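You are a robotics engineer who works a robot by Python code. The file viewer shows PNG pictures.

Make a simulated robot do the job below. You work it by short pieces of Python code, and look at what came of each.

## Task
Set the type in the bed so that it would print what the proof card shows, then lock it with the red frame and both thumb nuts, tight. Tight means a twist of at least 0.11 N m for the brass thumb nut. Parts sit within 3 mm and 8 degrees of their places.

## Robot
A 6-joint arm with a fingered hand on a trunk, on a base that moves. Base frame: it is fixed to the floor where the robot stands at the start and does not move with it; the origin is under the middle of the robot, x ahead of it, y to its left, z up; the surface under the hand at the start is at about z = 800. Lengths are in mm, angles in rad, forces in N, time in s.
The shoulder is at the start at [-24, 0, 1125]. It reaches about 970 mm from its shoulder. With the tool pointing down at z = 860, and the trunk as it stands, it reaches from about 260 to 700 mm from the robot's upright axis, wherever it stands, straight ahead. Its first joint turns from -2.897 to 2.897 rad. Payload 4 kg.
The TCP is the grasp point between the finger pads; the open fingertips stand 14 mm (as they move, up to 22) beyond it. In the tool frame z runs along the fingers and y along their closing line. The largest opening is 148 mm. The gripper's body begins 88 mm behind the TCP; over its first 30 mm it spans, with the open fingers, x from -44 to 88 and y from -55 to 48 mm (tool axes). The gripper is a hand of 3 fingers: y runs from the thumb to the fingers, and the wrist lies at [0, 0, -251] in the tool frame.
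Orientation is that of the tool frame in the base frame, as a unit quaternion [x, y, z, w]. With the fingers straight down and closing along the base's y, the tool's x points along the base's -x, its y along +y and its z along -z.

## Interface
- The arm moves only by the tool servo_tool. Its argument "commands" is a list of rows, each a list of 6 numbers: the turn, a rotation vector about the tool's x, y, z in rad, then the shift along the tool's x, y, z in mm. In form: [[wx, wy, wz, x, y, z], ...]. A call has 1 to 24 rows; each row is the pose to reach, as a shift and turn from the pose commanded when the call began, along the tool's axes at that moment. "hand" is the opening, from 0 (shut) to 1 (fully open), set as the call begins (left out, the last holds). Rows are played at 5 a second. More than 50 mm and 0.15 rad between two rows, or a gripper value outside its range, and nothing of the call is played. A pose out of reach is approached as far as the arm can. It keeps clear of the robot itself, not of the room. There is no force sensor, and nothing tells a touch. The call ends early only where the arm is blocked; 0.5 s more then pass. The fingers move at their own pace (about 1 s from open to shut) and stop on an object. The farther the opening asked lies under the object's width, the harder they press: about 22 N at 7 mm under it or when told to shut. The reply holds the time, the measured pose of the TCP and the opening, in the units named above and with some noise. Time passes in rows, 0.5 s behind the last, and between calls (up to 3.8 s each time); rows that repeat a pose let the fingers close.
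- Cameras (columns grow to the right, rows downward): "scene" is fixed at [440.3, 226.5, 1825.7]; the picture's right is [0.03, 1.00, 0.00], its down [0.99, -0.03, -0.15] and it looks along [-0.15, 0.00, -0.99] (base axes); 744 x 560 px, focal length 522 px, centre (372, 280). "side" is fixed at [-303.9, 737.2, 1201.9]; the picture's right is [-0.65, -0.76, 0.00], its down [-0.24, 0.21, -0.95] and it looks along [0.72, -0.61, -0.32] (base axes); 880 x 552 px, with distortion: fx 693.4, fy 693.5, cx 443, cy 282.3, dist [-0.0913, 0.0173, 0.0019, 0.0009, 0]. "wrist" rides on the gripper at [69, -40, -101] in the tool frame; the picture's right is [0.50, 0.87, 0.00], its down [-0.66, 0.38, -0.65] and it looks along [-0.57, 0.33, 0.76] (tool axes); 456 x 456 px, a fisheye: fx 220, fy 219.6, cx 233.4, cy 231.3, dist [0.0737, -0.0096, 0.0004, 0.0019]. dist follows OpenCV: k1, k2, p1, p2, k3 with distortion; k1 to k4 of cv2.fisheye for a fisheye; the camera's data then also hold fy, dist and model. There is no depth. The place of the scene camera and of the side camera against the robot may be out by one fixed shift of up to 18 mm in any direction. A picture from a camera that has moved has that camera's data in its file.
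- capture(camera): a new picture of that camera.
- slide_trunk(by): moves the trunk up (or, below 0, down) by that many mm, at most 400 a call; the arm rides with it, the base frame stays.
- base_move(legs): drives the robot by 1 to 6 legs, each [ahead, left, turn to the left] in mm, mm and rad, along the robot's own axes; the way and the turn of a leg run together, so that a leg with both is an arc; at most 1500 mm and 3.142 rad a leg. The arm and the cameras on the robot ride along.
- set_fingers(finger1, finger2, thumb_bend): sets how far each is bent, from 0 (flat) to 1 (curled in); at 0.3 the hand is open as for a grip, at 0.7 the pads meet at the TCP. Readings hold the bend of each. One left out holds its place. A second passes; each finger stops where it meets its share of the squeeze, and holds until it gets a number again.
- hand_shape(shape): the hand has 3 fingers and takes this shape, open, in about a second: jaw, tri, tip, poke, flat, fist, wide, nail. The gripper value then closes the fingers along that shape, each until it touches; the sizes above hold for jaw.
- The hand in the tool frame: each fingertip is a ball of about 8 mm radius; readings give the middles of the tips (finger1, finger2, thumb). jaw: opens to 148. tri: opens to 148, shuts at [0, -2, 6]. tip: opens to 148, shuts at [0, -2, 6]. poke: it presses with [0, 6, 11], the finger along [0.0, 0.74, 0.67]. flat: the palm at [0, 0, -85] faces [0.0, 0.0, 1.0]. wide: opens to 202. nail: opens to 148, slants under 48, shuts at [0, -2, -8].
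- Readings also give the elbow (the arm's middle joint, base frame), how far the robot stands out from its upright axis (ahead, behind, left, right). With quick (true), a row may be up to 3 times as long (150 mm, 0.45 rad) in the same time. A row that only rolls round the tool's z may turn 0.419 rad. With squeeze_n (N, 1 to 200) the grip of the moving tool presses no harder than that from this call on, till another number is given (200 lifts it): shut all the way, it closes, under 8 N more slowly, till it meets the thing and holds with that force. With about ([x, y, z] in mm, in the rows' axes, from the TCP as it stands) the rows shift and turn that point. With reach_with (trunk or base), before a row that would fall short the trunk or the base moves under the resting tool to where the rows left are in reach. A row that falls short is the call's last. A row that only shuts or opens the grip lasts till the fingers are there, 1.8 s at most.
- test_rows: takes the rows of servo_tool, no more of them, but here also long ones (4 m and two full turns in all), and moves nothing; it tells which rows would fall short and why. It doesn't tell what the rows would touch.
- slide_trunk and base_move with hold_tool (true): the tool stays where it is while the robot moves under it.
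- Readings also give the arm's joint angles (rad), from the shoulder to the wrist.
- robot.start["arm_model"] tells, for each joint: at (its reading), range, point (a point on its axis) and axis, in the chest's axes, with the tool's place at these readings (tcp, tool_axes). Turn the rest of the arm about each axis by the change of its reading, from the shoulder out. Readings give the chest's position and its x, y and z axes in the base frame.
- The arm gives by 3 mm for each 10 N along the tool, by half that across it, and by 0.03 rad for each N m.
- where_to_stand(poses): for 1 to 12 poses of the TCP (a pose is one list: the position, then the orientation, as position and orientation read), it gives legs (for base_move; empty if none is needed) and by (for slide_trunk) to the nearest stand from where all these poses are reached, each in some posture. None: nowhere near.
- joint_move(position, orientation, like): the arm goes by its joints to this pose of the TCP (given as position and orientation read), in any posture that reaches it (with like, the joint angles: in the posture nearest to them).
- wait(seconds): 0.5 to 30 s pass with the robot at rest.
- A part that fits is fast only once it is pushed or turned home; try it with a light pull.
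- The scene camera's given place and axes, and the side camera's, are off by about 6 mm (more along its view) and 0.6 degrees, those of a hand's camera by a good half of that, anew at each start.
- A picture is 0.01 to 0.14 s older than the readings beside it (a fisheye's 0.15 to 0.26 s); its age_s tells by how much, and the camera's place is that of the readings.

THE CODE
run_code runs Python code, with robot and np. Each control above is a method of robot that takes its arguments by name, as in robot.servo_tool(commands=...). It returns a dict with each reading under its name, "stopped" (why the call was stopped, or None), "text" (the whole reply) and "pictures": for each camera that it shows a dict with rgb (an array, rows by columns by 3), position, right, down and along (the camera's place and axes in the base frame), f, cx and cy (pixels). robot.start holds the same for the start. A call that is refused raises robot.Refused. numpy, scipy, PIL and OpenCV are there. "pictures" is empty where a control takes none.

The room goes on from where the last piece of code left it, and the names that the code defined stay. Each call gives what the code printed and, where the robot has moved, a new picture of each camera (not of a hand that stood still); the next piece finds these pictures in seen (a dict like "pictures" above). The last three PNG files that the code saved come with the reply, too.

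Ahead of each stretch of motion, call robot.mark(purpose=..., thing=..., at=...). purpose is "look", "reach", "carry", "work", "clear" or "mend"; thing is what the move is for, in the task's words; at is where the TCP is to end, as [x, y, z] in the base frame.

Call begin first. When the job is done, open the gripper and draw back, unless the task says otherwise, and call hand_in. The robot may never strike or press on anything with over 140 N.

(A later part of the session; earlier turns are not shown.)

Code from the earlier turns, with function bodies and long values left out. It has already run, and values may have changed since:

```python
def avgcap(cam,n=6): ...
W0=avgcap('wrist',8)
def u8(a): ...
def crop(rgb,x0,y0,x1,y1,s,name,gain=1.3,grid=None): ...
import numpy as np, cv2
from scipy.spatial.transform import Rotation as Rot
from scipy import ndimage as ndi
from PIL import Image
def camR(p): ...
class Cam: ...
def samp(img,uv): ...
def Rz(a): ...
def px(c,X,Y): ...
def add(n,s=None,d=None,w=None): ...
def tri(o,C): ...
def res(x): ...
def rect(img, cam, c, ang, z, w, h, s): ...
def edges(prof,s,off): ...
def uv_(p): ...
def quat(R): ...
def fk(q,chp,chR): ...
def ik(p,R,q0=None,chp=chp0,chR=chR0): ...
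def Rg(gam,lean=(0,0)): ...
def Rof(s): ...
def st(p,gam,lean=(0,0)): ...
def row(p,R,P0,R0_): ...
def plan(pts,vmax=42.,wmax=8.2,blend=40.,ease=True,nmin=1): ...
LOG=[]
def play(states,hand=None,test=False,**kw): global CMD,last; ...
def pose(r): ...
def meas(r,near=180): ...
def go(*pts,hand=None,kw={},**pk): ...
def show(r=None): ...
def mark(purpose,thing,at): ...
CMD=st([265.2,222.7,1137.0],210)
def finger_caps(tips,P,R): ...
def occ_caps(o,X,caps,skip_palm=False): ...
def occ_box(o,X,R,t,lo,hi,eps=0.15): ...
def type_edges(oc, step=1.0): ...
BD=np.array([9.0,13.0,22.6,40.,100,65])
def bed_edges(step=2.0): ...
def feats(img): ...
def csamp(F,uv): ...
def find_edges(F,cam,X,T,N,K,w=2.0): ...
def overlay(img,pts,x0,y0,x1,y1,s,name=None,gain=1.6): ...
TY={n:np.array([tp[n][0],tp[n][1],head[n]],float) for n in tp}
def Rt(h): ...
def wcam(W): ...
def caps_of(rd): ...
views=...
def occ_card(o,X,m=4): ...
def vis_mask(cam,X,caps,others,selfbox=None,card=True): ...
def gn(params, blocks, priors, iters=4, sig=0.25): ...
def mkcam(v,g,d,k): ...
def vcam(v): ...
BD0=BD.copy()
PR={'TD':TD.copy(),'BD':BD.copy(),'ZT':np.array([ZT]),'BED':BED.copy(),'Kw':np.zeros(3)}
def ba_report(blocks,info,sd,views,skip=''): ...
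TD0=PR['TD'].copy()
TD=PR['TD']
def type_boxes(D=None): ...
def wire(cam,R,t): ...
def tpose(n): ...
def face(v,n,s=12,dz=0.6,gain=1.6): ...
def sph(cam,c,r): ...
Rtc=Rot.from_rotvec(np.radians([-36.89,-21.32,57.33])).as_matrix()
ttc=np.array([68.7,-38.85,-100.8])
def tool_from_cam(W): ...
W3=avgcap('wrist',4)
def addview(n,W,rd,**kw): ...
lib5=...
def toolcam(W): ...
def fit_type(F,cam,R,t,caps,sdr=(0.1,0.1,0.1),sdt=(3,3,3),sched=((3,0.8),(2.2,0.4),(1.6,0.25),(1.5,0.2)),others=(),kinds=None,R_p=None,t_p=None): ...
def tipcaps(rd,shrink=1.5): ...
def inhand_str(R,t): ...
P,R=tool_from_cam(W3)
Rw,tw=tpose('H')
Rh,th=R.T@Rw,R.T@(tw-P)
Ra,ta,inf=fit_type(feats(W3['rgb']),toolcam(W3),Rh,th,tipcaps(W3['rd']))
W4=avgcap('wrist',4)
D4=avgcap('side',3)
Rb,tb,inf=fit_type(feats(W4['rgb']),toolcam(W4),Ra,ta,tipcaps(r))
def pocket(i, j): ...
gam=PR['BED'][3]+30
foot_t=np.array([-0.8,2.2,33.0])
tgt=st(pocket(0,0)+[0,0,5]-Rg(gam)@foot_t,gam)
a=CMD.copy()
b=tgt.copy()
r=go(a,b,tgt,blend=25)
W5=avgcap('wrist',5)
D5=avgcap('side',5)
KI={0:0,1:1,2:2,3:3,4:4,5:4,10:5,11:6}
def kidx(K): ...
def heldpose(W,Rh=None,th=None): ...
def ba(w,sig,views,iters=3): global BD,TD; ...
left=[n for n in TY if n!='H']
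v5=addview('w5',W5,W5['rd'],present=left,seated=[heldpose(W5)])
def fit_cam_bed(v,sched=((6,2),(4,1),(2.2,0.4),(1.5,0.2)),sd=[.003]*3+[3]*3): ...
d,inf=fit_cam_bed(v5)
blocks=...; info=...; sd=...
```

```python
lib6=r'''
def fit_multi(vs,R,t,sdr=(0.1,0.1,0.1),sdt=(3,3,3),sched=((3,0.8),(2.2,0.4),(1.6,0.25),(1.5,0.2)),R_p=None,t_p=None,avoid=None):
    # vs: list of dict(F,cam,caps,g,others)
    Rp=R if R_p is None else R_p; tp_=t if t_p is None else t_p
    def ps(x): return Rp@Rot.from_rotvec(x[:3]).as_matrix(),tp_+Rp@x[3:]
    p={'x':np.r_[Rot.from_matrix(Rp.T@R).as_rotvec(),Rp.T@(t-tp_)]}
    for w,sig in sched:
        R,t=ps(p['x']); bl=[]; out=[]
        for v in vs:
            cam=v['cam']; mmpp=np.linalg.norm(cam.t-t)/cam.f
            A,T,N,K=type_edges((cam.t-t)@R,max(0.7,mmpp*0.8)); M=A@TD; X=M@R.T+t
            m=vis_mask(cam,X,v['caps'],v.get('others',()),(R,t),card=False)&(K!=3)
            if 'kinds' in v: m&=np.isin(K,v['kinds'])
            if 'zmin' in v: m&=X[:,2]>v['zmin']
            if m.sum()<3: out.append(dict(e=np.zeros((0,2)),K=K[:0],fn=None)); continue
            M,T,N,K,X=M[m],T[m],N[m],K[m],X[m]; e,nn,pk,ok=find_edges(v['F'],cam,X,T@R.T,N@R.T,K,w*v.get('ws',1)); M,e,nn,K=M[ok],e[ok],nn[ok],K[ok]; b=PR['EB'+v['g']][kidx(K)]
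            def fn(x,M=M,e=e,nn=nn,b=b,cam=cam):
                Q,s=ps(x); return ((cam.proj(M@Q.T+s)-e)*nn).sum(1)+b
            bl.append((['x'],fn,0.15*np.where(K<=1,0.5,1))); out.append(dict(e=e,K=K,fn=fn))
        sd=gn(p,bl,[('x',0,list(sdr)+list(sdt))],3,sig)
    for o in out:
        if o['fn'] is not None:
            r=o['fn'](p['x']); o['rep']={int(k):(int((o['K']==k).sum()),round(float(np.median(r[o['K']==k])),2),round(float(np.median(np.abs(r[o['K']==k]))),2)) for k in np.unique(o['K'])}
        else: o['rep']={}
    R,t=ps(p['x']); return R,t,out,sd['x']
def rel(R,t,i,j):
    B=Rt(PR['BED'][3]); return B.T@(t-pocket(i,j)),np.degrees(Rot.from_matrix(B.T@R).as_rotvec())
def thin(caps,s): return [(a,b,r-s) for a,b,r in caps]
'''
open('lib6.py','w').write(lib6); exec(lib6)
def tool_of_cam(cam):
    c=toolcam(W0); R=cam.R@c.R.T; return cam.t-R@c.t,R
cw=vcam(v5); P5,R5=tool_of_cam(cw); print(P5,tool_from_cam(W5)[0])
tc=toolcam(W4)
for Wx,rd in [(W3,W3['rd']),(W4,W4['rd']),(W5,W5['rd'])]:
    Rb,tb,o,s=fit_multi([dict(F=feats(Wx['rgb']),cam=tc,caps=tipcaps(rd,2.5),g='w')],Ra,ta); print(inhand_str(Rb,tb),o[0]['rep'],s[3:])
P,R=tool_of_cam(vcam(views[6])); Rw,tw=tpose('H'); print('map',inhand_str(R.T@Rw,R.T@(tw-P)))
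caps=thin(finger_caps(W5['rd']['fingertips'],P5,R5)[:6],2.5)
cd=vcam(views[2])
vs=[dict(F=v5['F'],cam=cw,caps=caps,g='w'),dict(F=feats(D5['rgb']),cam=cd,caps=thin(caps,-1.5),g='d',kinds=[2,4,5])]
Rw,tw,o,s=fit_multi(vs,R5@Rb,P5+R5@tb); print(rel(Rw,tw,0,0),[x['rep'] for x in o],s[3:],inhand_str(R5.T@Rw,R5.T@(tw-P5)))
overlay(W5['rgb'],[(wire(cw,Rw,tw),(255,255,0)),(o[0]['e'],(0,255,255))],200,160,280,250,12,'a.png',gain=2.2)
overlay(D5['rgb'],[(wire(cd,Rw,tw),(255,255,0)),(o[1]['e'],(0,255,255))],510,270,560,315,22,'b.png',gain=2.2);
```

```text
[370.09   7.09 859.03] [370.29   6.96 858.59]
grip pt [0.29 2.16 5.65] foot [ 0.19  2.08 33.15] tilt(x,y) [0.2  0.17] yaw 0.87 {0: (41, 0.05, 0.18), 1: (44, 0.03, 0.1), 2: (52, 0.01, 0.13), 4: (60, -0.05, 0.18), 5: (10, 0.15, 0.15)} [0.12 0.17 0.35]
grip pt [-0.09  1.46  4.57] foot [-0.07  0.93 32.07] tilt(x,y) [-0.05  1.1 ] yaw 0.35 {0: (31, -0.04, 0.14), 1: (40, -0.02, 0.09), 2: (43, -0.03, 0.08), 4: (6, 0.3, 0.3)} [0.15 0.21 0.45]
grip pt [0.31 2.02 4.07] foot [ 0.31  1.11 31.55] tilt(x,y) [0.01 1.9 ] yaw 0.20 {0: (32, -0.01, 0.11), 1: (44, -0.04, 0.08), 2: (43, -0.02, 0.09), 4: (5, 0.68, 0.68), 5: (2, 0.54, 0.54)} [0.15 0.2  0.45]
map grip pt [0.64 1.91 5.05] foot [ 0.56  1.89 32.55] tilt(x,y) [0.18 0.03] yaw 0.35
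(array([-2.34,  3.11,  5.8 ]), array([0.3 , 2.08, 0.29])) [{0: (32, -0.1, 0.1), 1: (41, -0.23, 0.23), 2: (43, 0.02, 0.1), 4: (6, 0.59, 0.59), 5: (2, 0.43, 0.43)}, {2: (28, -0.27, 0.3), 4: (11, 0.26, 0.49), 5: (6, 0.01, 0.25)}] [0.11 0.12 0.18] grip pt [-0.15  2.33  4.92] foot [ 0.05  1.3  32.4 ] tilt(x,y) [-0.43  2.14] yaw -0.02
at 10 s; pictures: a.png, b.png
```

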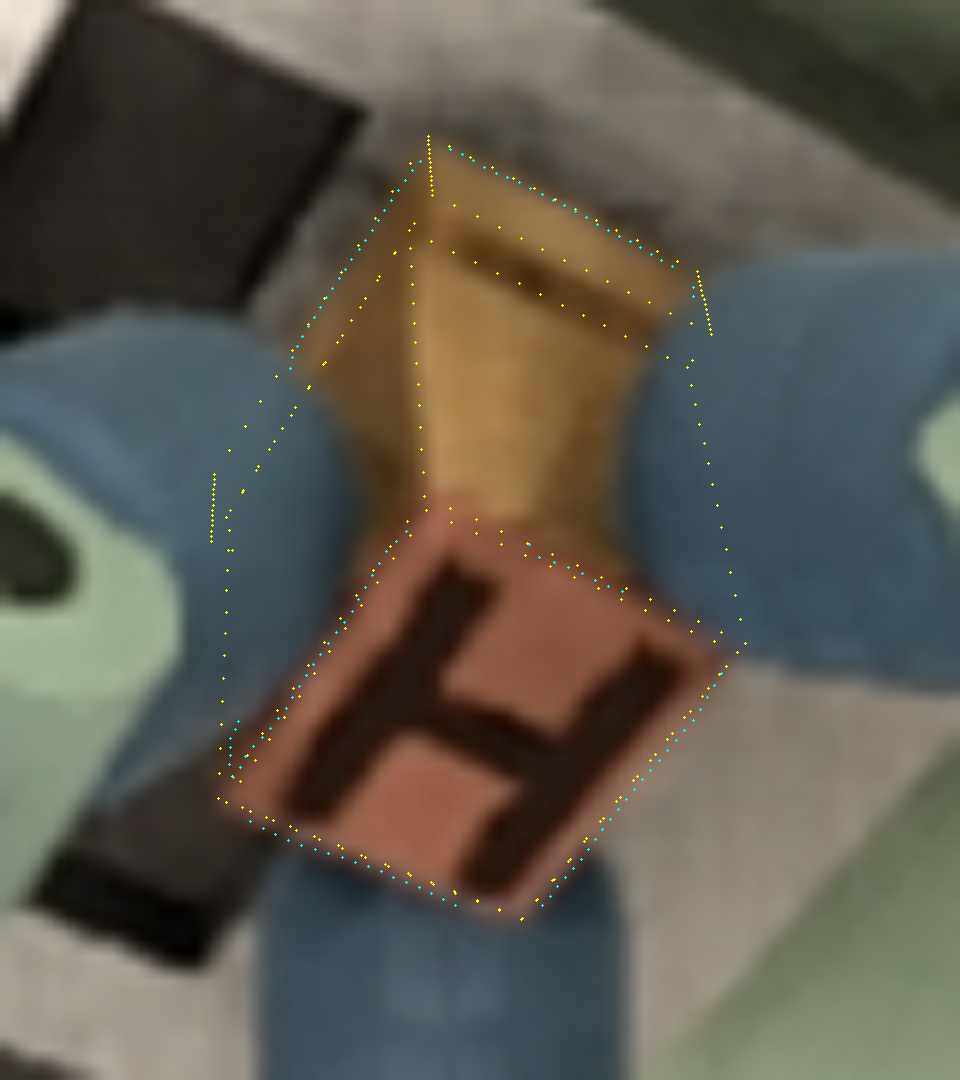

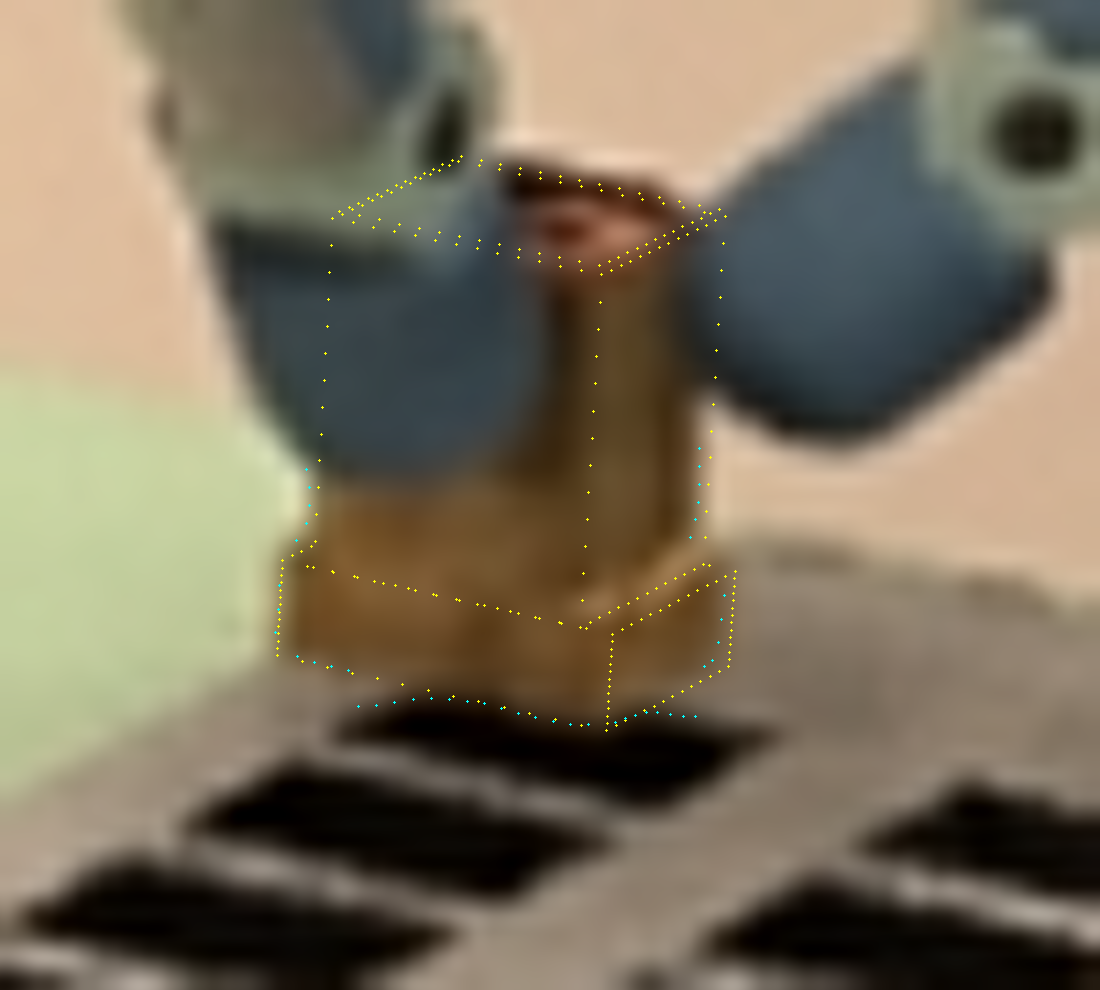

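```python
import copy
PRsave=copy.deepcopy(PR)
def feats_g(img,g):
    img=np.asarray(img,np.float32); img=(np.clip(img,0,255)/110)**g*110/g; Y=img@np.array([.299,.587,.114],np.float32)
    return np.stack([Y,img[...,0]-img[...,1],img[...,0]-img[...,2]],-1).astype(np.float32)
outs={}
for g in [1.6,2.2]:
    PR=copy.deepcopy(PRsave)
    for v in views: v['F']=feats_g(v['img'],g)
    for w,sig in [(1.6,0.25),(1.5,0.2)]:
        blocks,info,sd=ba(w,sig,views)
    print('gamma',g); ba_report(blocks,info,sd,views,('t_','vs','vd')); outs[g]=copy.deepcopy(PR)
```

```text
gamma 1.6
TD [ 8.89 10.39  8.85 12.87  6.94 31.5   8.51  9.98 32.86] [0.06 0.05 0.05 0.06 1.   1.   0.04 0.04 0.11]
BD [  9.4   13.47  22.67  40.1  100.4   65.3 ] [0.04 0.04 0.03 0.06 0.17 0.12]
ZT [800.53] [1.33]
BED [315.58  48.38 820.86  13.71] [0.25 0.26 1.33 0.12]
Kw [ 0.01  0.04 -0.1 ] [0.33 0.28 0.08]
Gs [-0.23  0.84 -0.12 15.07  3.07  9.88] [0.12 0.09 0.11 1.59 2.15 1.91]
Gd [  0.08  -0.14   0.34 -12.82  15.46  -2.37] [0.02 0.11 0.04 1.75 1.29 1.38]
Gw [-0.23 -0.47  0.29 -1.27  0.94 -0.74] [0.07 0.11 0.09 0.38 0.9  1.06]
vw0 [-0.01  0.06  0.08  0.23  0.13  0.06] [0.06 0.05 0.05 0.27 0.28 0.25]
vw1 [-0.02 -0.06  0.11 -0.12 -0.18  0.56] [0.05 0.05 0.04 0.22 0.23 0.18]
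vw2 [ 0.01  0.09 -0.2  -0.56  0.37 -0.63] [0.05 0.05 0.04 0.19 0.19 0.17]
vw3 [ 0.1   0.04  0.16  0.28 -0.44  0.26] [0.05 0.05 0.04 0.19 0.2  0.18]
EBs [ 0.34  0.41  0.    0.    0.   -0.16  0.    0.  ] [0.05 0.05 0.5  0.5  0.5  0.02 0.05 0.5 ]
EBd [ 0.37  0.34 -0.08  0.   -0.01 -0.18 -0.05  0.  ] [0.07 0.07 0.08 0.5  0.05 0.02 0.05 0.5 ]
EBw [ 0.45  0.46 -0.07  0.   -0.08 -0.13 -0.1   0.  ] [0.05 0.06 0.06 0.5  0.05 0.03 0.06 0.5 ]
vw5 [-0.08 -0.17 -0.14  0.16  0.13 -0.26] [0.05 0.05 0.05 0.29 0.25 0.24]
s0 {0: (-0.01, 0.11), 1: (-0.0, 0.11), 10: (-0.01, 0.05), 11: (0.01, 0.05)}
s1 {0: (0.01, 0.1), 1: (0.01, 0.11), 10: (0.0, 0.05), 11: (-0.01, 0.04)}
d0 {0: (-0.01, 0.19), 1: (0.04, 0.25), 2: (0.0, 0.09), 4: (-0.0, 0.09), 5: (-0.0, 0.1), 10: (0.0, 0.12), 11: (-0.0, 0.04)}
w0 {0: (0.02, 0.17), 1: (-0.06, 0.17), 2: (-0.05, 0.25), 4: (0.07, 0.52), 5: (0.4, 0.4), 10: (-0.03, 0.07), 11: (-0.01, 0.07)}
w1 {0: (-0.04, 0.18), 1: (-0.0, 0.19), 2: (0.01, 0.14), 4: (-0.01, 0.29), 5: (0.03, 0.11), 10: (-0.03, 0.04), 11: (0.01, 0.04)}
w2 {0: (-0.02, 0.18), 1: (0.05, 0.21), 2: (0.0, 0.06), 4: (0.0, 0.1), 5: (-0.03, 0.11), 10: (0.02, 0.08), 11: (-0.06, 0.07)}
w3 {0: (0.06, 0.11), 1: (0.01, 0.2), 2: (-0.01, 0.08), 4: (-0.02, 0.08), 5: (-0.05, 0.09), 10: (0.03, 0.09), 11: (-0.01, 0.07)}
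w5 {0: (-0.04, 0.12), 1: (-0.08, 0.08), 2: (0.06, 0.2), 4: (-0.0, 0.06), 5: (-0.19, 0.19), 10: (0.03, 0.08), 11: (0.0, 0.06)}
gamma 2.2
TD [ 8.86 10.37  8.81 12.84  6.94 31.5   8.44  9.92 32.89] [0.05 0.05 0.05 0.06 1.   1.   0.04 0.05 0.12]
BD [  9.44  13.54  22.67  40.09 100.28  65.23] [0.04 0.04 0.03 0.06 0.17 0.12]
ZT [800.52] [1.33]
BED [315.59  48.42 820.85  13.74] [0.25 0.27 1.33 0.12]
Kw [-0.04  0.08 -0.02] [0.33 0.28 0.08]
Gs [-0.18  0.84 -0.14 15.    3.83 10.16] [0.12 0.09 0.12 1.59 2.17 1.92]
Gd [  0.08  -0.17   0.33 -12.37  15.47  -2.16] [0.02 0.11 0.04 1.75 1.3  1.38]
Gw [-0.24 -0.45  0.27 -1.39  0.86 -0.91] [0.08 0.11 0.09 0.38 0.9  1.06]
vw0 [-0.    0.07  0.08  0.18  0.12 -0.  ] [0.06 0.05 0.05 0.27 0.28 0.25]
vw1 [-0.02 -0.07  0.1  -0.07 -0.19  0.56] [0.05 0.05 0.04 0.22 0.23 0.18]
vw2 [ 0.    0.08 -0.19 -0.54  0.39 -0.63] [0.05 0.05 0.04 0.19 0.19 0.17]
vw3 [ 0.09  0.04  0.17  0.29 -0.42  0.29] [0.05 0.05 0.04 0.2  0.2  0.18]
EBs [ 0.33  0.35  0.    0.    0.   -0.11  0.01  0.  ] [0.05 0.05 0.5  0.5  0.5  0.02 0.05 0.5 ]
EBd [ 0.37  0.31 -0.    0.    0.07 -0.14 -0.1   0.  ] [0.07 0.07 0.09 0.5  0.05 0.02 0.05 0.5 ]
EBw [ 0.43  0.42  0.05  0.    0.06 -0.06 -0.13  0.  ] [0.05 0.06 0.06 0.5  0.05 0.03 0.06 0.5 ]
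vw5 [-0.09 -0.16 -0.13  0.13  0.11 -0.23] [0.06 0.05 0.05 0.29 0.25 0.24]
s0 {0: (-0.01, 0.11), 1: (0.0, 0.13), 10: (-0.01, 0.05), 11: (0.01, 0.04)}
s1 {0: (0.0, 0.1), 1: (0.01, 0.13), 10: (0.0, 0.06), 11: (-0.01, 0.05)}
d0 {0: (-0.01, 0.18), 1: (0.04, 0.29), 2: (-0.0, 0.1), 4: (0.0, 0.1), 5: (-0.01, 0.11), 10: (0.01, 0.13), 11: (0.0, 0.04)}
w0 {0: (0.04, 0.16), 1: (-0.05, 0.23), 2: (-0.01, 0.29), 4: (0.15, 0.61), 5: (0.44, 0.44), 10: (-0.01, 0.07), 11: (-0.02, 0.07)}
w1 {0: (0.0, 0.18), 1: (0.0, 0.23), 2: (-0.01, 0.16), 4: (-0.04, 0.38), 5: (0.03, 0.14), 10: (-0.03, 0.06), 11: (0.02, 0.04)}
w2 {0: (0.01, 0.17), 1: (0.1, 0.25), 2: (0.0, 0.08), 4: (0.01, 0.11), 5: (-0.04, 0.13), 10: (0.0, 0.08), 11: (-0.02, 0.05)}
w3 {0: (0.03, 0.09), 1: (0.03, 0.25), 2: (-0.01, 0.08), 4: (-0.01, 0.09), 5: (-0.07, 0.09), 10: (0.02, 0.1), 11: (0.01, 0.09)}
w5 {0: (-0.11, 0.14), 1: (-0.03, 0.08), 2: (0.23, 0.23), 4: (0.0, 0.06), 5: (-0.14, 0.22), 10: (0.04, 0.09), 11: (0.0, 0.06)}
at 10 s; pictures: none, as the robot has not moved
```

```python
PR=copy.deepcopy(outs[2.2]); TD=PR['TD']; BD=PR['BD']
def feats(img): return feats_g(img,2.2)
SEATED={}
def seated_list(): return [(Rt(PR['BED'][3]),pocket(i,j)-[0,0,7]) for (i,j) in SEATED]
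def state_of(P,R,near): return meas(dict(position=P,orientation=quat(R)),near)
def snap(nw=4,nd=4):
    W=avgcap('wrist',nw); W['rd']=last; D=avgcap('side',nd) if nd else None; return W,D
def measure_held(W,D,Rh,th,ij,pic=True,sdt=(1.5,1.5,0.4),sdr=(.04,.04,.04),name='a.png',camsd=[.003]*3+[1.5]*3):
    rd=W['rd']; P,R=tool_from_cam(W)
    v=dict(n='tmp',c0=Cam(W),g='w',F=feats(W['rgb']),caps=finger_caps(rd['fingertips'],P,R)[:6],seated=seated_list()+[(R@Rh,P+R@th)])
    d,inf=fit_cam_bed(v,sd=camsd); cw=mkcam(v,PR['Gw'],d,PR['Kw']); P2,R2=tool_of_cam(cw)
    caps=thin(finger_caps(rd['fingertips'],P2,R2)[:6],2.5); cd=vcam(views[2]); zb=PR['BED'][2]
    vs=[dict(F=v['F'],cam=cw,caps=caps,g='w',others=seated_list(),zmin=zb)]
    if D is not None: vs.append(dict(F=feats(D['rgb']),cam=cd,caps=thin(caps,-1.5),g='d',kinds=[4,5],others=seated_list(),zmin=zb+2,ws=0.8))
    Rw,tw,o,s=fit_multi(vs,R2@Rh,P2+R2@th,sdt=sdt,sdr=sdr)
    e,a=rel(Rw,tw,*ij)
    print('bedfit n %d mad %.2f  vis-FK %s | rel %s ang %s sd %s'%(inf['n'],inf['mad'],P2-P,e,a,s[3:])); print('   ',inhand_str(R2.T@Rw,R2.T@(tw-P2)),[x['rep'] for x in o])
    if pic:
        B=Rt(PR['BED'][3]); k=np.linspace(-1,1,25)[:,None]; pk=np.concatenate([np.c_[k*BD[0],k*0+s_*BD[1],k*0] for s_ in(1,-1)]+[np.c_[k*0+s_*BD[0],k*BD[1],k*0] for s_ in(1,-1)])@B.T+pocket(*ij)
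        i1=overlay(W['rgb'],[(wire(cw,Rw,tw),(255,255,0)),(o[0]['e'],(0,255,255)),(cw.proj(pk),(255,0,255))],195,155,285,255,8,gain=2.2)
        if D is not None:
            c=cd.proj(tw+[0,0,14]).astype(int); i2=overlay(D['rgb'],[(wire(cd,Rw,tw),(255,255,0)),(o[1]['e'],(0,255,255)),(cd.proj(pk),(255,0,255))],c[0]-25,c[1]-25,c[0]+25,c[1]+25,16,gain=2.2); i1=np.hstack([i1,i2])
        Image.fromarray(i1).save(name)
    return dict(Rw=Rw,tw=tw,P=P2,R=R2,Rh=R2.T@Rw,th=R2.T@(tw-P2),e=e,a=a,cw=cw,cmd=CMD.copy())
def cmd_for(m,ij,off,ang=(0,0,0)):
    B=Rt(PR['BED'][3]); Rt_=B@Rot.from_rotvec(np.radians(ang)).as_matrix(); tt=pocket(*ij)+B@np.array(off,float)
    dR=Rt_@m['Rw'].T; c=m['cmd']; return state_of(tt+dR@(c[:3]-m['tw']),dR@Rof(c),c[3])
m=measure_held(W5,D5,Rb,np.array([0.05,1.3,32.45]),(0,0),pic=False)
tgt=cmd_for(m,(0,0),[0,0,1.5]); print(tgt)
r=go(tgt,nmin=2); show()
W6,D6=snap(); m=measure_held(W6,D6,m['Rh'],m['th'],(0,0))
```

```text
bedfit n 480 mad 0.08  vis-FK [-0.22  0.1   0.36] | rel [-3.54  2.8   5.91] ang [-0.9   3.71 -0.65] sd [0.61 0.16 0.32]
    grip pt [0.21 1.79 4.75] foot [-0.14 -0.03 32.19] tilt(x,y) [0.73 3.78] yaw 0.85 [{0: (29, 0.06, 0.12), 1: (8, 0.25, 0.25), 2: (19, 0.03, 0.08)}, {4: (11, 0.06, 0.15), 5: (3, -0.06, 0.06)}]
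[367.53   2.61 854.06  44.68  -3.38  -1.77]
t 10.6 cmd [367.53   2.61 854.06  44.68  -3.38  -1.77] meas-cmd [-0.43  0.79  0.44  0.27  0.17 -0.15] gap 17.8 tips [[16.0, 9.1, 5.9], [-16.4, 9.5, 5.5], [-0.1, -14.0, 4.7]] q [-0.044, 0.44, 0.0, 2.238, -0.211, 0.305, 1.555] chest [-54.5, 0.3, 1129.8]
bedfit n 506 mad 0.08  vis-FK [0.64 0.24 0.77] | rel [ 1.74 -0.09  1.69] ang [-0.78 -1.22  0.09] sd [0.21 0.17 0.32]
    grip pt [0.36 2.27 4.51] foot [-0.51  1.21 31.98] tilt(x,y) [1.8  2.19] yaw 0.80 [{0: (27, 0.05, 0.08), 1: (10, 0.41, 0.41), 2: (20, 0.11, 0.11)}, {4: (9, 0.31, 0.35), 5: (3, -0.19, 0.19)}]
at 11 s; pictures: scene, wrist, side, a.png
```

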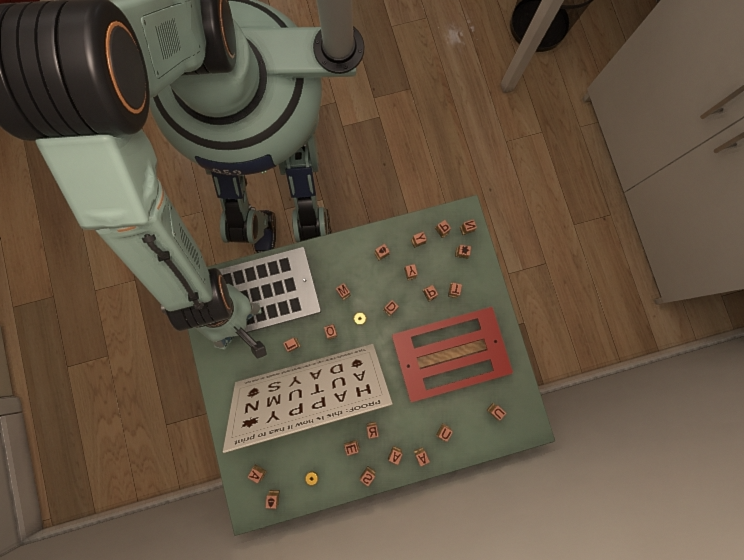

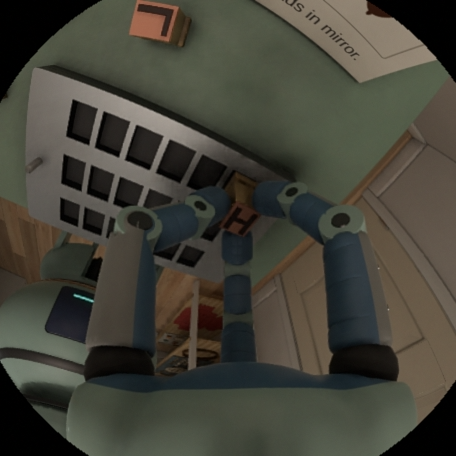

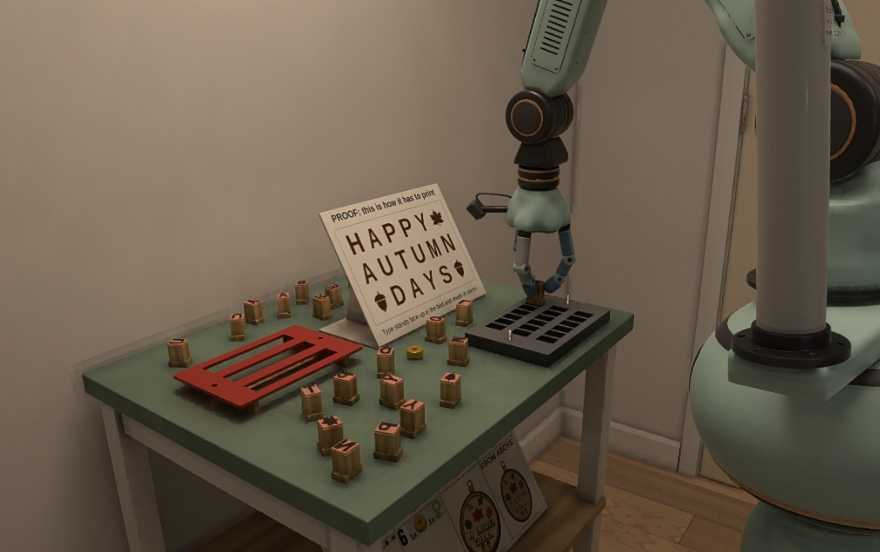

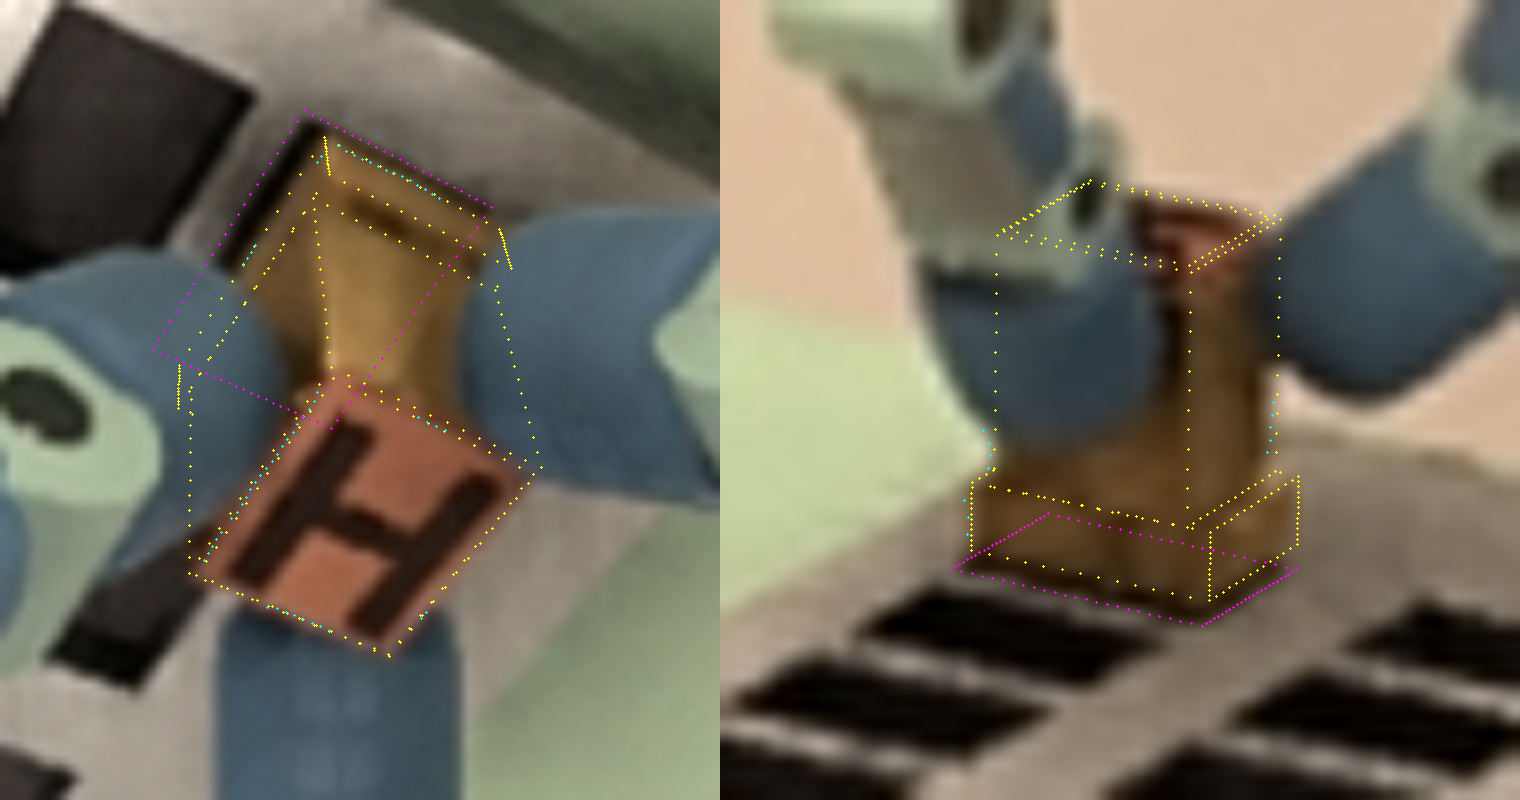

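```python
lib7=r'''
def feats(img):
    img=np.asarray(img,np.float32); out=[]
    for im in (img,(np.clip(img,0,255)/110)**2.2*50):
        Y=im@np.array([.299,.587,.114],np.float32); out+=[Y,im[...,0]-im[...,1],im[...,0]-im[...,2]]
    return np.ascontiguousarray(np.stack(out[:3],-1),np.float32),np.ascontiguousarray(np.stack(out[3:],-1),np.float32)
def find_edges(F,cam,X,T,N,K,w=2.0):
    uv=cam.proj(X); t=cam.proj(X+T*0.2)-uv; t/=np.linalg.norm(t,axis=1,keepdims=True)+1e-12; n=np.stack([t[:,1],-t[:,0]],1)
    o=cam.proj(X+N*0.2)-uv; n*=np.sign((o*n).sum(1))[:,None]
    s=np.arange(-w-1.4,w+1.41,0.2); sg=(s[7:]+s[:-7])/2
    P=uv[:,None,None,:]+n[:,None,None,:]*s[None,:,None,None]+t[:,None,None,:]*np.array([-1,-.33,.33,1.])[None,None,:,None]
    S=[]
    for f in F:
        pr=csamp(f,P).mean(2); g=(pr[:,7:]-pr[:,:-7])/1.4; sc=np.zeros(g.shape[:2])
        m=K==0; sc[m]=-g[m,:,1]-0.7*g[m,:,0]
        m=K==1; sc[m]=-g[m,:,1]
        m=(K>=2)&(K<=5); sc[m]=np.sqrt(0.6*g[m,:,0]**2+np.minimum(g[m,:,2],0)**2+np.minimum(g[m,:,1],0)**2)
        m=K==6; sc[m]=-g[m,:,2]
        m=K==10; sc[m]=g[m,:,0]
        m=K==11; sc[m]=-g[m,:,0]
        m=K==20; sc[m]=-g[m,:,1]
        m=K==21; sc[m]=-g[m,:,2]
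        m=K==22; sc[m]=np.linalg.norm(g[m],axis=2)
        S.append(sc)
    sc=S[0]; i=np.argmax(sc*(1-0.15*(sg/w)**2)*(np.abs(sg)<=w+0.3),1); ar=np.arange(len(i)); pk=sc[ar,i]; ok=(np.abs(sg[i])<w+0.05)&(pk>np.where(K>=10,7,3.5))
    sl=S[1]*(np.abs(sg[None]-sg[i][:,None])<1.3); wt=np.clip(sl-0.6*sl.max(1,keepdims=True),0,None); d=(wt*sg).sum(1)/(wt.sum(1)+1e-9)
    H,W=F[0].shape[:2]; ok&=(uv[:,0]>4)&(uv[:,0]<W-5)&(uv[:,1]>4)&(uv[:,1]<H-5)&(wt.sum(1)>0)
    if cam.model=='fisheye': ok&=np.hypot(uv[:,0]-233,uv[:,1]-231)<245
    return uv+n*d[:,None],n,pk,ok
GX,GY=np.meshgrid(np.arange(-7.6,7.61,0.4),np.arange(-9.2,9.21,0.4)); GP=np.stack([GX,GY,GX*0+33.3],-1)
def glyph(F,cam,R,t,blur=1.2):
    g=ndi.map_coordinates(F[1][...,0],cam.proj(GP@R.T+t)[...,::-1].transpose(2,0,1),order=1,mode='nearest')
    return ndi.gaussian_filter(g,blur,mode='nearest')
def gres(g,T):
    x=GX.ravel()/8;y=GY.ravel()/9;T=T.ravel()/T.std();g=g.ravel()/g.std(); L=T-T.min()
    A=np.stack([T,np.ones_like(T),L*x,L*y,L*x*y,L*x*x,L*y*y,ndi.laplace(T.reshape(GX.shape),mode='nearest').ravel()],1); c=np.linalg.lstsq(A,g,rcond=None)[0]; return g-A@c
def fit_multi(vs,R,t,sdr=(0.1,0.1,0.1),sdt=(3,3,3),sched=((3,0.8),(2.2,0.4),(1.6,0.25),(1.5,0.2)),R_p=None,t_p=None,tmpl=None):
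    Rp=R if R_p is None else R_p; tp_=t if t_p is None else t_p
    def ps(x): return Rp@Rot.from_rotvec(x[:3]).as_matrix(),tp_+Rp@x[3:]
    p={'x':np.r_[Rot.from_matrix(Rp.T@R).as_rotvec(),Rp.T@(t-tp_)]}
    for it,(w,sig) in enumerate(sched):
        R,t=ps(p['x']); bl=[]; out=[]
        for v in vs:
            cam=v['cam']; mmpp=np.linalg.norm(cam.t-t)/cam.f
            A,T,N,K=type_edges((cam.t-t)@R,max(0.7,mmpp*0.8)); M=A@TD; X=M@R.T+t
            m=vis_mask(cam,X,v['caps'],v.get('others',()),(R,t),card=False)&(K!=3)
            if 'kinds' in v: m&=np.isin(K,v['kinds'])
            if 'zmin' in v: m&=X[:,2]>v['zmin']
            if 'mask' in v: m&=v['mask'](X,K)
            if m.sum()<3: out.append(dict(e=np.zeros((0,2)),K=K[:0],fn=None)); continue
            M,T,N,K,X=M[m],T[m],N[m],K[m],X[m]; e,nn,pk,ok=find_edges(v['F'],cam,X,T@R.T,N@R.T,K,w*v.get('ws',1)); M,e,nn,K=M[ok],e[ok],nn[ok],K[ok]; b=PR['EB'+v['g']][kidx(K)]
            def fn(x,M=M,e=e,nn=nn,b=b,cam=cam):
                Q,s=ps(x); return ((cam.proj(M@Q.T+s)-e)*nn).sum(1)+b
            if len(K): bl.append((['x'],fn,0.15*np.where(K<=1,0.5 if tmpl is None or it<1 else 0.1,1)))
            out.append(dict(e=e,K=K,fn=fn if len(K) else None))
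        if tmpl is not None and it>=1:
            def fg(x): return gres(glyph(vs[0]['F'],vs[0]['cam'],*ps(x)),tmpl)
            bl.append((['x'],fg,0.03))
        sd=gn(p,bl,[('x',0,list(sdr)+list(sdt))],3,sig)
    for o in out:
        if o['fn'] is not None:
            r=o['fn'](p['x']); o['rep']={int(k):(int((o['K']==k).sum()),round(float(np.median(r[o['K']==k])),2),round(float(np.median(np.abs(r[o['K']==k]))),2)) for k in np.unique(o['K'])}
        else: o['rep']={}
    if tmpl is not None: out[0]['rep']['g']=round(float(fg(p['x']).std()),2)
    R,t=ps(p['x']); return R,t,out,sd['x']
'''
open('lib7.py','w').write(lib7); exec(lib7)
for v in views: v['F']=feats(v['img'])
v6=addview('w6',W6,W6['rd'],present=left,seated=[heldpose(W6)]); PR['vw6']=fit_cam_bed(v6)[0]
for w,sig in [(1.6,0.25),(1.5,0.2)]:
    blocks,info,sd=ba(w,sig,views)
ba_report(blocks,info,sd,views,('t_','vs','vd'))
tc=toolcam(W4)
for vi in (5,6):
    Tm=glyph(views[vi]['F'],vcam(views[vi]),*tpose('H')); print('template',vi)
    for Wx in [W3,W4,W5,W6]:
        Rb,tb,o,s=fit_multi([dict(F=feats(Wx['rgb']),cam=tc,caps=tipcaps(Wx['rd'],2.5),g='w')],Ra,np.array([0,1.5,32.4]),tmpl=Tm); print(inhand_str(Rb,tb),o[0]['rep'],s*([57.3]*3+[1]*3))
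P,R=tool_of_cam(vcam(views[6])); Rw,tw=tpose('H'); print('map',inhand_str(R.T@Rw,R.T@(tw-P)))
```

```text
TD [ 8.87 10.4   8.83 12.84  6.95 31.5   8.52  9.99 33.06] [0.05 0.05 0.05 0.06 1.   1.   0.04 0.04 0.11]
BD [  9.42  13.51  22.69  40.14 100.4   65.32] [0.03 0.03 0.03 0.06 0.16 0.11]
ZT [799.95] [1.3]
BED [315.44  48.49 820.47  13.68] [0.21 0.23 1.31 0.11]
Kw [-0.11 -0.05 -0.06] [0.3  0.26 0.08]
Gs [-0.15  0.86 -0.08 15.1   4.44  9.29] [0.12 0.09 0.11 1.57 2.13 1.84]
Gd [  0.08  -0.1    0.34 -13.68  15.83  -3.19] [0.02 0.11 0.04 1.72 1.27 1.33]
Gw [-0.2  -0.57  0.29 -0.93  0.64 -0.95] [0.07 0.1  0.09 0.35 0.88 1.03]
vw0 [-0.04  0.13  0.09  0.21  0.17  0.08] [0.05 0.05 0.04 0.27 0.28 0.24]
vw1 [-0.04 -0.01  0.11 -0.09 -0.23  0.67] [0.05 0.04 0.04 0.22 0.23 0.17]
vw2 [ 0.02  0.12 -0.18 -0.59  0.28 -0.59] [0.05 0.04 0.04 0.19 0.19 0.16]
vw3 [ 0.1   0.08  0.17  0.23 -0.58  0.34] [0.05 0.04 0.04 0.19 0.19 0.17]
EBs [ 0.29  0.32  0.    0.    0.   -0.1   0.    0.  ] [0.05 0.05 0.5  0.5  0.5  0.02 0.04 0.5 ]
EBd [ 0.32  0.23 -0.09  0.    0.05 -0.12 -0.11  0.  ] [0.07 0.07 0.08 0.5  0.05 0.02 0.05 0.5 ]
EBw [ 0.41  0.34 -0.04  0.   -0.   -0.04 -0.13  0.  ] [0.05 0.06 0.06 0.5  0.05 0.02 0.05 0.5 ]
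vw5 [-0.1  -0.13 -0.13 -0.24  0.17  0.14] [0.05 0.05 0.04 0.22 0.2  0.19]
vw6 [ 0.04 -0.23 -0.05  0.47  0.19 -0.65] [0.05 0.05 0.04 0.22 0.2  0.19]
s0 {0: (-0.01, 0.11), 1: (0.0, 0.14), 10: (-0.0, 0.05), 11: (0.01, 0.04)}
s1 {0: (-0.01, 0.1), 1: (0.01, 0.13), 10: (0.0, 0.05), 11: (-0.01, 0.05)}
d0 {0: (-0.01, 0.19), 1: (0.09, 0.36), 2: (-0.0, 0.11), 4: (0.01, 0.11), 5: (-0.02, 0.1), 10: (0.01, 0.14), 11: (0.0, 0.04)}
w0 {0: (0.05, 0.17), 1: (-0.09, 0.24), 2: (-0.03, 0.34), 4: (0.37, 0.76), 5: (0.4, 0.4), 10: (-0.01, 0.07), 11: (-0.02, 0.07)}
w1 {0: (-0.02, 0.19), 1: (0.05, 0.25), 2: (-0.01, 0.19), 4: (0.06, 0.43), 5: (-0.0, 0.19), 10: (-0.04, 0.06), 11: (0.02, 0.04)}
w2 {0: (0.01, 0.2), 1: (0.09, 0.26), 2: (-0.01, 0.09), 4: (-0.0, 0.12), 5: (-0.08, 0.16), 10: (-0.0, 0.09), 11: (-0.03, 0.05)}
w3 {0: (0.03, 0.14), 1: (0.02, 0.25), 2: (-0.01, 0.11), 4: (-0.05, 0.09), 5: (-0.09, 0.11), 10: (0.02, 0.11), 11: (0.03, 0.09)}
w5 {0: (0.09, 0.16), 1: (-0.03, 0.12), 2: (0.03, 0.25), 4: (-0.13, 0.13), 5: (-0.29, 0.29), 10: (0.01, 0.08), 11: (-0.01, 0.07)}
w6 {0: (-0.15, 0.17), 1: (-0.02, 0.09), 2: (1.69, 1.69), 4: (0.38, 0.38), 5: (0.77, 0.95), 10: (0.02, 0.07), 11: (0.01, 0.06)}
template 5
grip pt [0.6  2.26 5.71] foot [ 0.24  2.43 33.21] tilt(x,y) [ 0.74 -0.35] yaw 0.64 {0: (44, -0.36, 0.36), 1: (44, -0.02, 0.11), 2: (50, 0.01, 0.36), 4: (60, -0.05, 0.16), 5: (10, 0.45, 0.46), 'g': 0.2} [0.3  0.19 0.31 0.13 0.18 0.38]
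grip pt [0.53 1.38 4.28] foot [ 0.29  1.22 31.78] tilt(x,y) [0.49 0.33] yaw 1.25 {0: (32, -0.0, 0.17), 1: (42, 0.02, 0.25), 2: (41, -0.0, 0.19), 4: (6, 0.19, 0.19), 'g': 0.19} [0.34 0.26 0.37 0.17 0.24 0.55]
grip pt [0.29 2.33 4.93] foot [ 0.17  1.35 32.41] tilt(x,y) [0.24 2.04] yaw 0.41 {0: (32, -0.27, 0.27), 1: (44, 0.01, 0.3), 2: (42, -0.02, 0.1), 4: (5, 1.46, 1.46), 5: (2, 0.52, 0.52), 'g': 0.2} [0.38 0.25 0.38 0.18 0.25 0.6 ]
grip pt [-0.2   2.83  5.57] foot [-0.56  1.62 33.04] tilt(x,y) [0.76 2.52] yaw 0.68 {0: (36, -0.34, 0.34), 1: (41, -0.08, 0.45), 2: (42, -0.02, 0.1), 4: (6, 1.27, 1.27), 5: (2, 0.46, 0.46), 'g': 0.2} [0.36 0.25 0.38 0.17 0.25 0.57]
template 6
grip pt [0.68 2.26 5.82] foot [ 0.18  2.42 33.32] tilt(x,y) [ 1.04 -0.33] yaw 0.64 {0: (44, -0.12, 0.13), 1: (44, -0.12, 0.17), 2: (51, 0.02, 0.43), 4: (60, -0.05, 0.14), 5: (10, 0.47, 0.47), 'g': 0.03} [0.28 0.19 0.29 0.12 0.18 0.36]
grip pt [0.44 1.47 4.67] foot [ 0.14  1.29 32.16] tilt(x,y) [0.63 0.39] yaw 1.56 {0: (32, 0.09, 0.17), 1: (42, -0.15, 0.24), 2: (41, -0.01, 0.14), 4: (5, 0.16, 0.16), 'g': 0.21} [0.36 0.26 0.39 0.18 0.26 0.59]
grip pt [0.21 2.41 5.25] foot [ 0.03  1.41 32.73] tilt(x,y) [0.37 2.08] yaw 0.73 {0: (32, -0.17, 0.17), 1: (42, -0.18, 0.32), 2: (43, -0.02, 0.09), 4: (5, 1.5, 1.5), 5: (2, 0.9, 0.9), 'g': 0.23} [0.38 0.25 0.38 0.18 0.25 0.58]
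grip pt [-0.24  2.89  5.83] foot [-0.69  1.65 33.3 ] tilt(x,y) [0.94 2.57] yaw 1.05 {0: (35, -0.27, 0.27), 1: (41, -0.3, 0.48), 2: (42, -0.02, 0.09), 4: (6, 1.28, 1.28), 5: (2, 0.39, 0.39), 'g': 0.27} [0.36 0.25 0.39 0.18 0.25 0.57]
map grip pt [0.97 2.11 5.52] foot [ 0.87  2.09 33.02] tilt(x,y) [0.2  0.05] yaw 0.16
at 11 s; pictures: none, as the robot has not moved
```

```python
TMPL=glyph(views[5]['F'],vcam(views[5]),*tpose('H'))
def measure_held(W,D,Rh,th,ij,pic=True,sdt=(1.5,1.5,0.4),sdr=(.04,.04,.04),name='a.png',camsd=[.003]*3+[1.5]*3,dk=(2,4,5),verbose=True):
    rd=W['rd']; P,R=tool_from_cam(W)
    v=dict(n='tmp',c0=Cam(W),g='w',F=feats(W['rgb']),caps=finger_caps(rd['fingertips'],P,R)[:6],seated=seated_list()+[(R@Rh,P+R@th)])
    d,inf=fit_cam_bed(v,sd=camsd); cw=mkcam(v,PR['Gw'],d,PR['Kw']); P2,R2=tool_of_cam(cw)
    caps=thin(finger_caps(rd['fingertips'],P2,R2)[:6],2.5); cd=vcam(views[2]); zb=PR['BED'][2]; B=Rt(PR['BED'][3]); pc=pocket(*ij)
    def clear_of_rim(cam,mg):
        def f(X,K):
            q=(cam.onz(cam.proj(X),zb)-pc)@B; q[:,0]=(q[:,0]+BD[2]/2)%BD[2]-BD[2]/2; q[:,1]=(q[:,1]+BD[3]/2)%BD[3]-BD[3]/2
            dd=np.maximum(np.abs(q[:,0])-BD[0],np.abs(q[:,1])-BD[1]); return (K!=2)|(dd<-mg[0])|(dd>mg[1])
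        return f
    vs=[dict(F=v['F'],cam=cw,caps=caps,g='w',others=seated_list(),zmin=zb,mask=clear_of_rim(cw,(1.2,1.5)),kinds=[0,1,2])]
    if D is not None: vs.append(dict(F=feats(D['rgb']),cam=cd,caps=thin(caps,-1.5),g='d',kinds=list(dk),others=seated_list(),zmin=zb+1,ws=0.8,mask=clear_of_rim(cd,(4,99))))
    Rw,tw,o,s=fit_multi(vs,R2@Rh,P2+R2@th,sdt=sdt,sdr=sdr,tmpl=TMPL)
    e,a=rel(Rw,tw,*ij)
    if verbose: print('bedfit n %d mad %.2f  vis-FK %s | rel %s ang %s sd %s'%(inf['n'],inf['mad'],P2-P,e,a,s[3:])); print('   ',inhand_str(R2.T@Rw,R2.T@(tw-P2)),[x['rep'] for x in o])
    if pic:
        k=np.linspace(-1,1,25)[:,None]; pk=np.concatenate([np.c_[k*BD[0],k*0+s_*BD[1],k*0] for s_ in(1,-1)]+[np.c_[k*0+s_*BD[0],k*BD[1],k*0] for s_ in(1,-1)])@B.T+pc
        i1=overlay(W['rgb'],[(wire(cw,Rw,tw),(255,255,0)),(o[0]['e'],(0,255,255)),(cw.proj(pk),(255,0,255))],195,155,285,255,8,gain=2.2)
        if D is not None:
            c=cd.proj(tw+[0,0,14]).astype(int); i2=overlay(D['rgb'],[(wire(cd,Rw,tw),(255,255,0)),(o[1]['e'],(0,255,255)),(cd.proj(pk),(255,0,255))],c[0]-25,c[1]-25,c[0]+25,c[1]+25,16,gain=2.2); i1=np.hstack([i1,i2])
        Image.fromarray(i1).save(name)
    return dict(Rw=Rw,tw=tw,P=P2,R=R2,Rh=R2.T@Rw,th=R2.T@(tw-P2),e=e,a=a,cw=cw,cmd=CMD.copy(),sd=s,o=o,bed=inf)
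m5=measure_held(W5,D5,Rb,np.array([0.05,1.3,32.8]),(0,0),name='b.png')
m=measure_held(W6,D6,Rb,np.array([0.05,1.3,32.8]),(0,0))
for L in LOG:
    s,rd=L; q,e=ik(s[:3],Rof(s),rd['joint angles'],np.array(rd['chest position']),np.array(rd['chest axes']).T); print(np.round((np.array(rd['joint angles'])-q)*1000,1), rd['joint angles'])
```

```text
bedfit n 548 mad 0.08  vis-FK [-0.66  0.11  0.1 ] | rel [-2.94  3.25  6.1 ] ang [ 0.01  2.92 -0.  ] sd [0.47 0.31 0.2 ]
    grip pt [0.52 2.12 4.65] foot [ 0.6   0.67 32.12] tilt(x,y) [-0.16  3.02] yaw 0.30 [{0: (32, -0.31, 0.31), 1: (44, -0.07, 0.33), 'g': 0.2}, {2: (9, 0.1, 0.1), 4: (11, -0.01, 0.12), 5: (6, -0.02, 0.04)}]
bedfit n 558 mad 0.07  vis-FK [0.22 0.28 0.57] | rel [1.95 0.74 1.33] ang [ 1.62 -1.11  0.82] sd [0.12 0.27 0.26]
    grip pt [0.29 2.64 5.07] foot [ 0.57  1.51 32.55] tilt(x,y) [-0.59  2.34] yaw 0.27 [{0: (36, -0.3, 0.3), 1: (42, -0.23, 0.34), 2: (23, -0.01, 0.09), 'g': 0.19}, {2: (8, -0.76, 0.76), 4: (10, 0.21, 0.24), 5: (6, -0.1, 0.15)}]
[-1.8 -2.6  0.  -0.4  0.9  1.1  2.9] [-0.698, 0.047, 0.0, 2.293, -0.131, 0.702, -0.199]
[-0.1 -4.6  0.   0.6 -6.2  6.7  5.5] [-0.672, 0.347, 0.0, 2.414, -0.304, 0.291, 0.436]
[ -0.5  -7.1   0.    2.   18.7   3.3 -17.5] [-0.656, 0.466, 0.0, 2.41, -0.464, 0.178, 0.611]
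[ -0.9  -5.1   0.    2.1  12.7   1.3 -11.1] [-0.656, 0.468, 0.0, 2.41, -0.469, 0.176, 0.616]
[-2.8 -3.9  0.   3.7 -3.2 -0.8  5.3] [-0.014, 0.442, 0.0, 2.203, -0.007, 0.363, 1.346]
[  0.4  -5.7   0.    5.9   7.4  -5.  -10.9] [-0.044, 0.44, 0.0, 2.238, -0.211, 0.305, 1.555]
at 11 s; pictures: b.png, a.png
```

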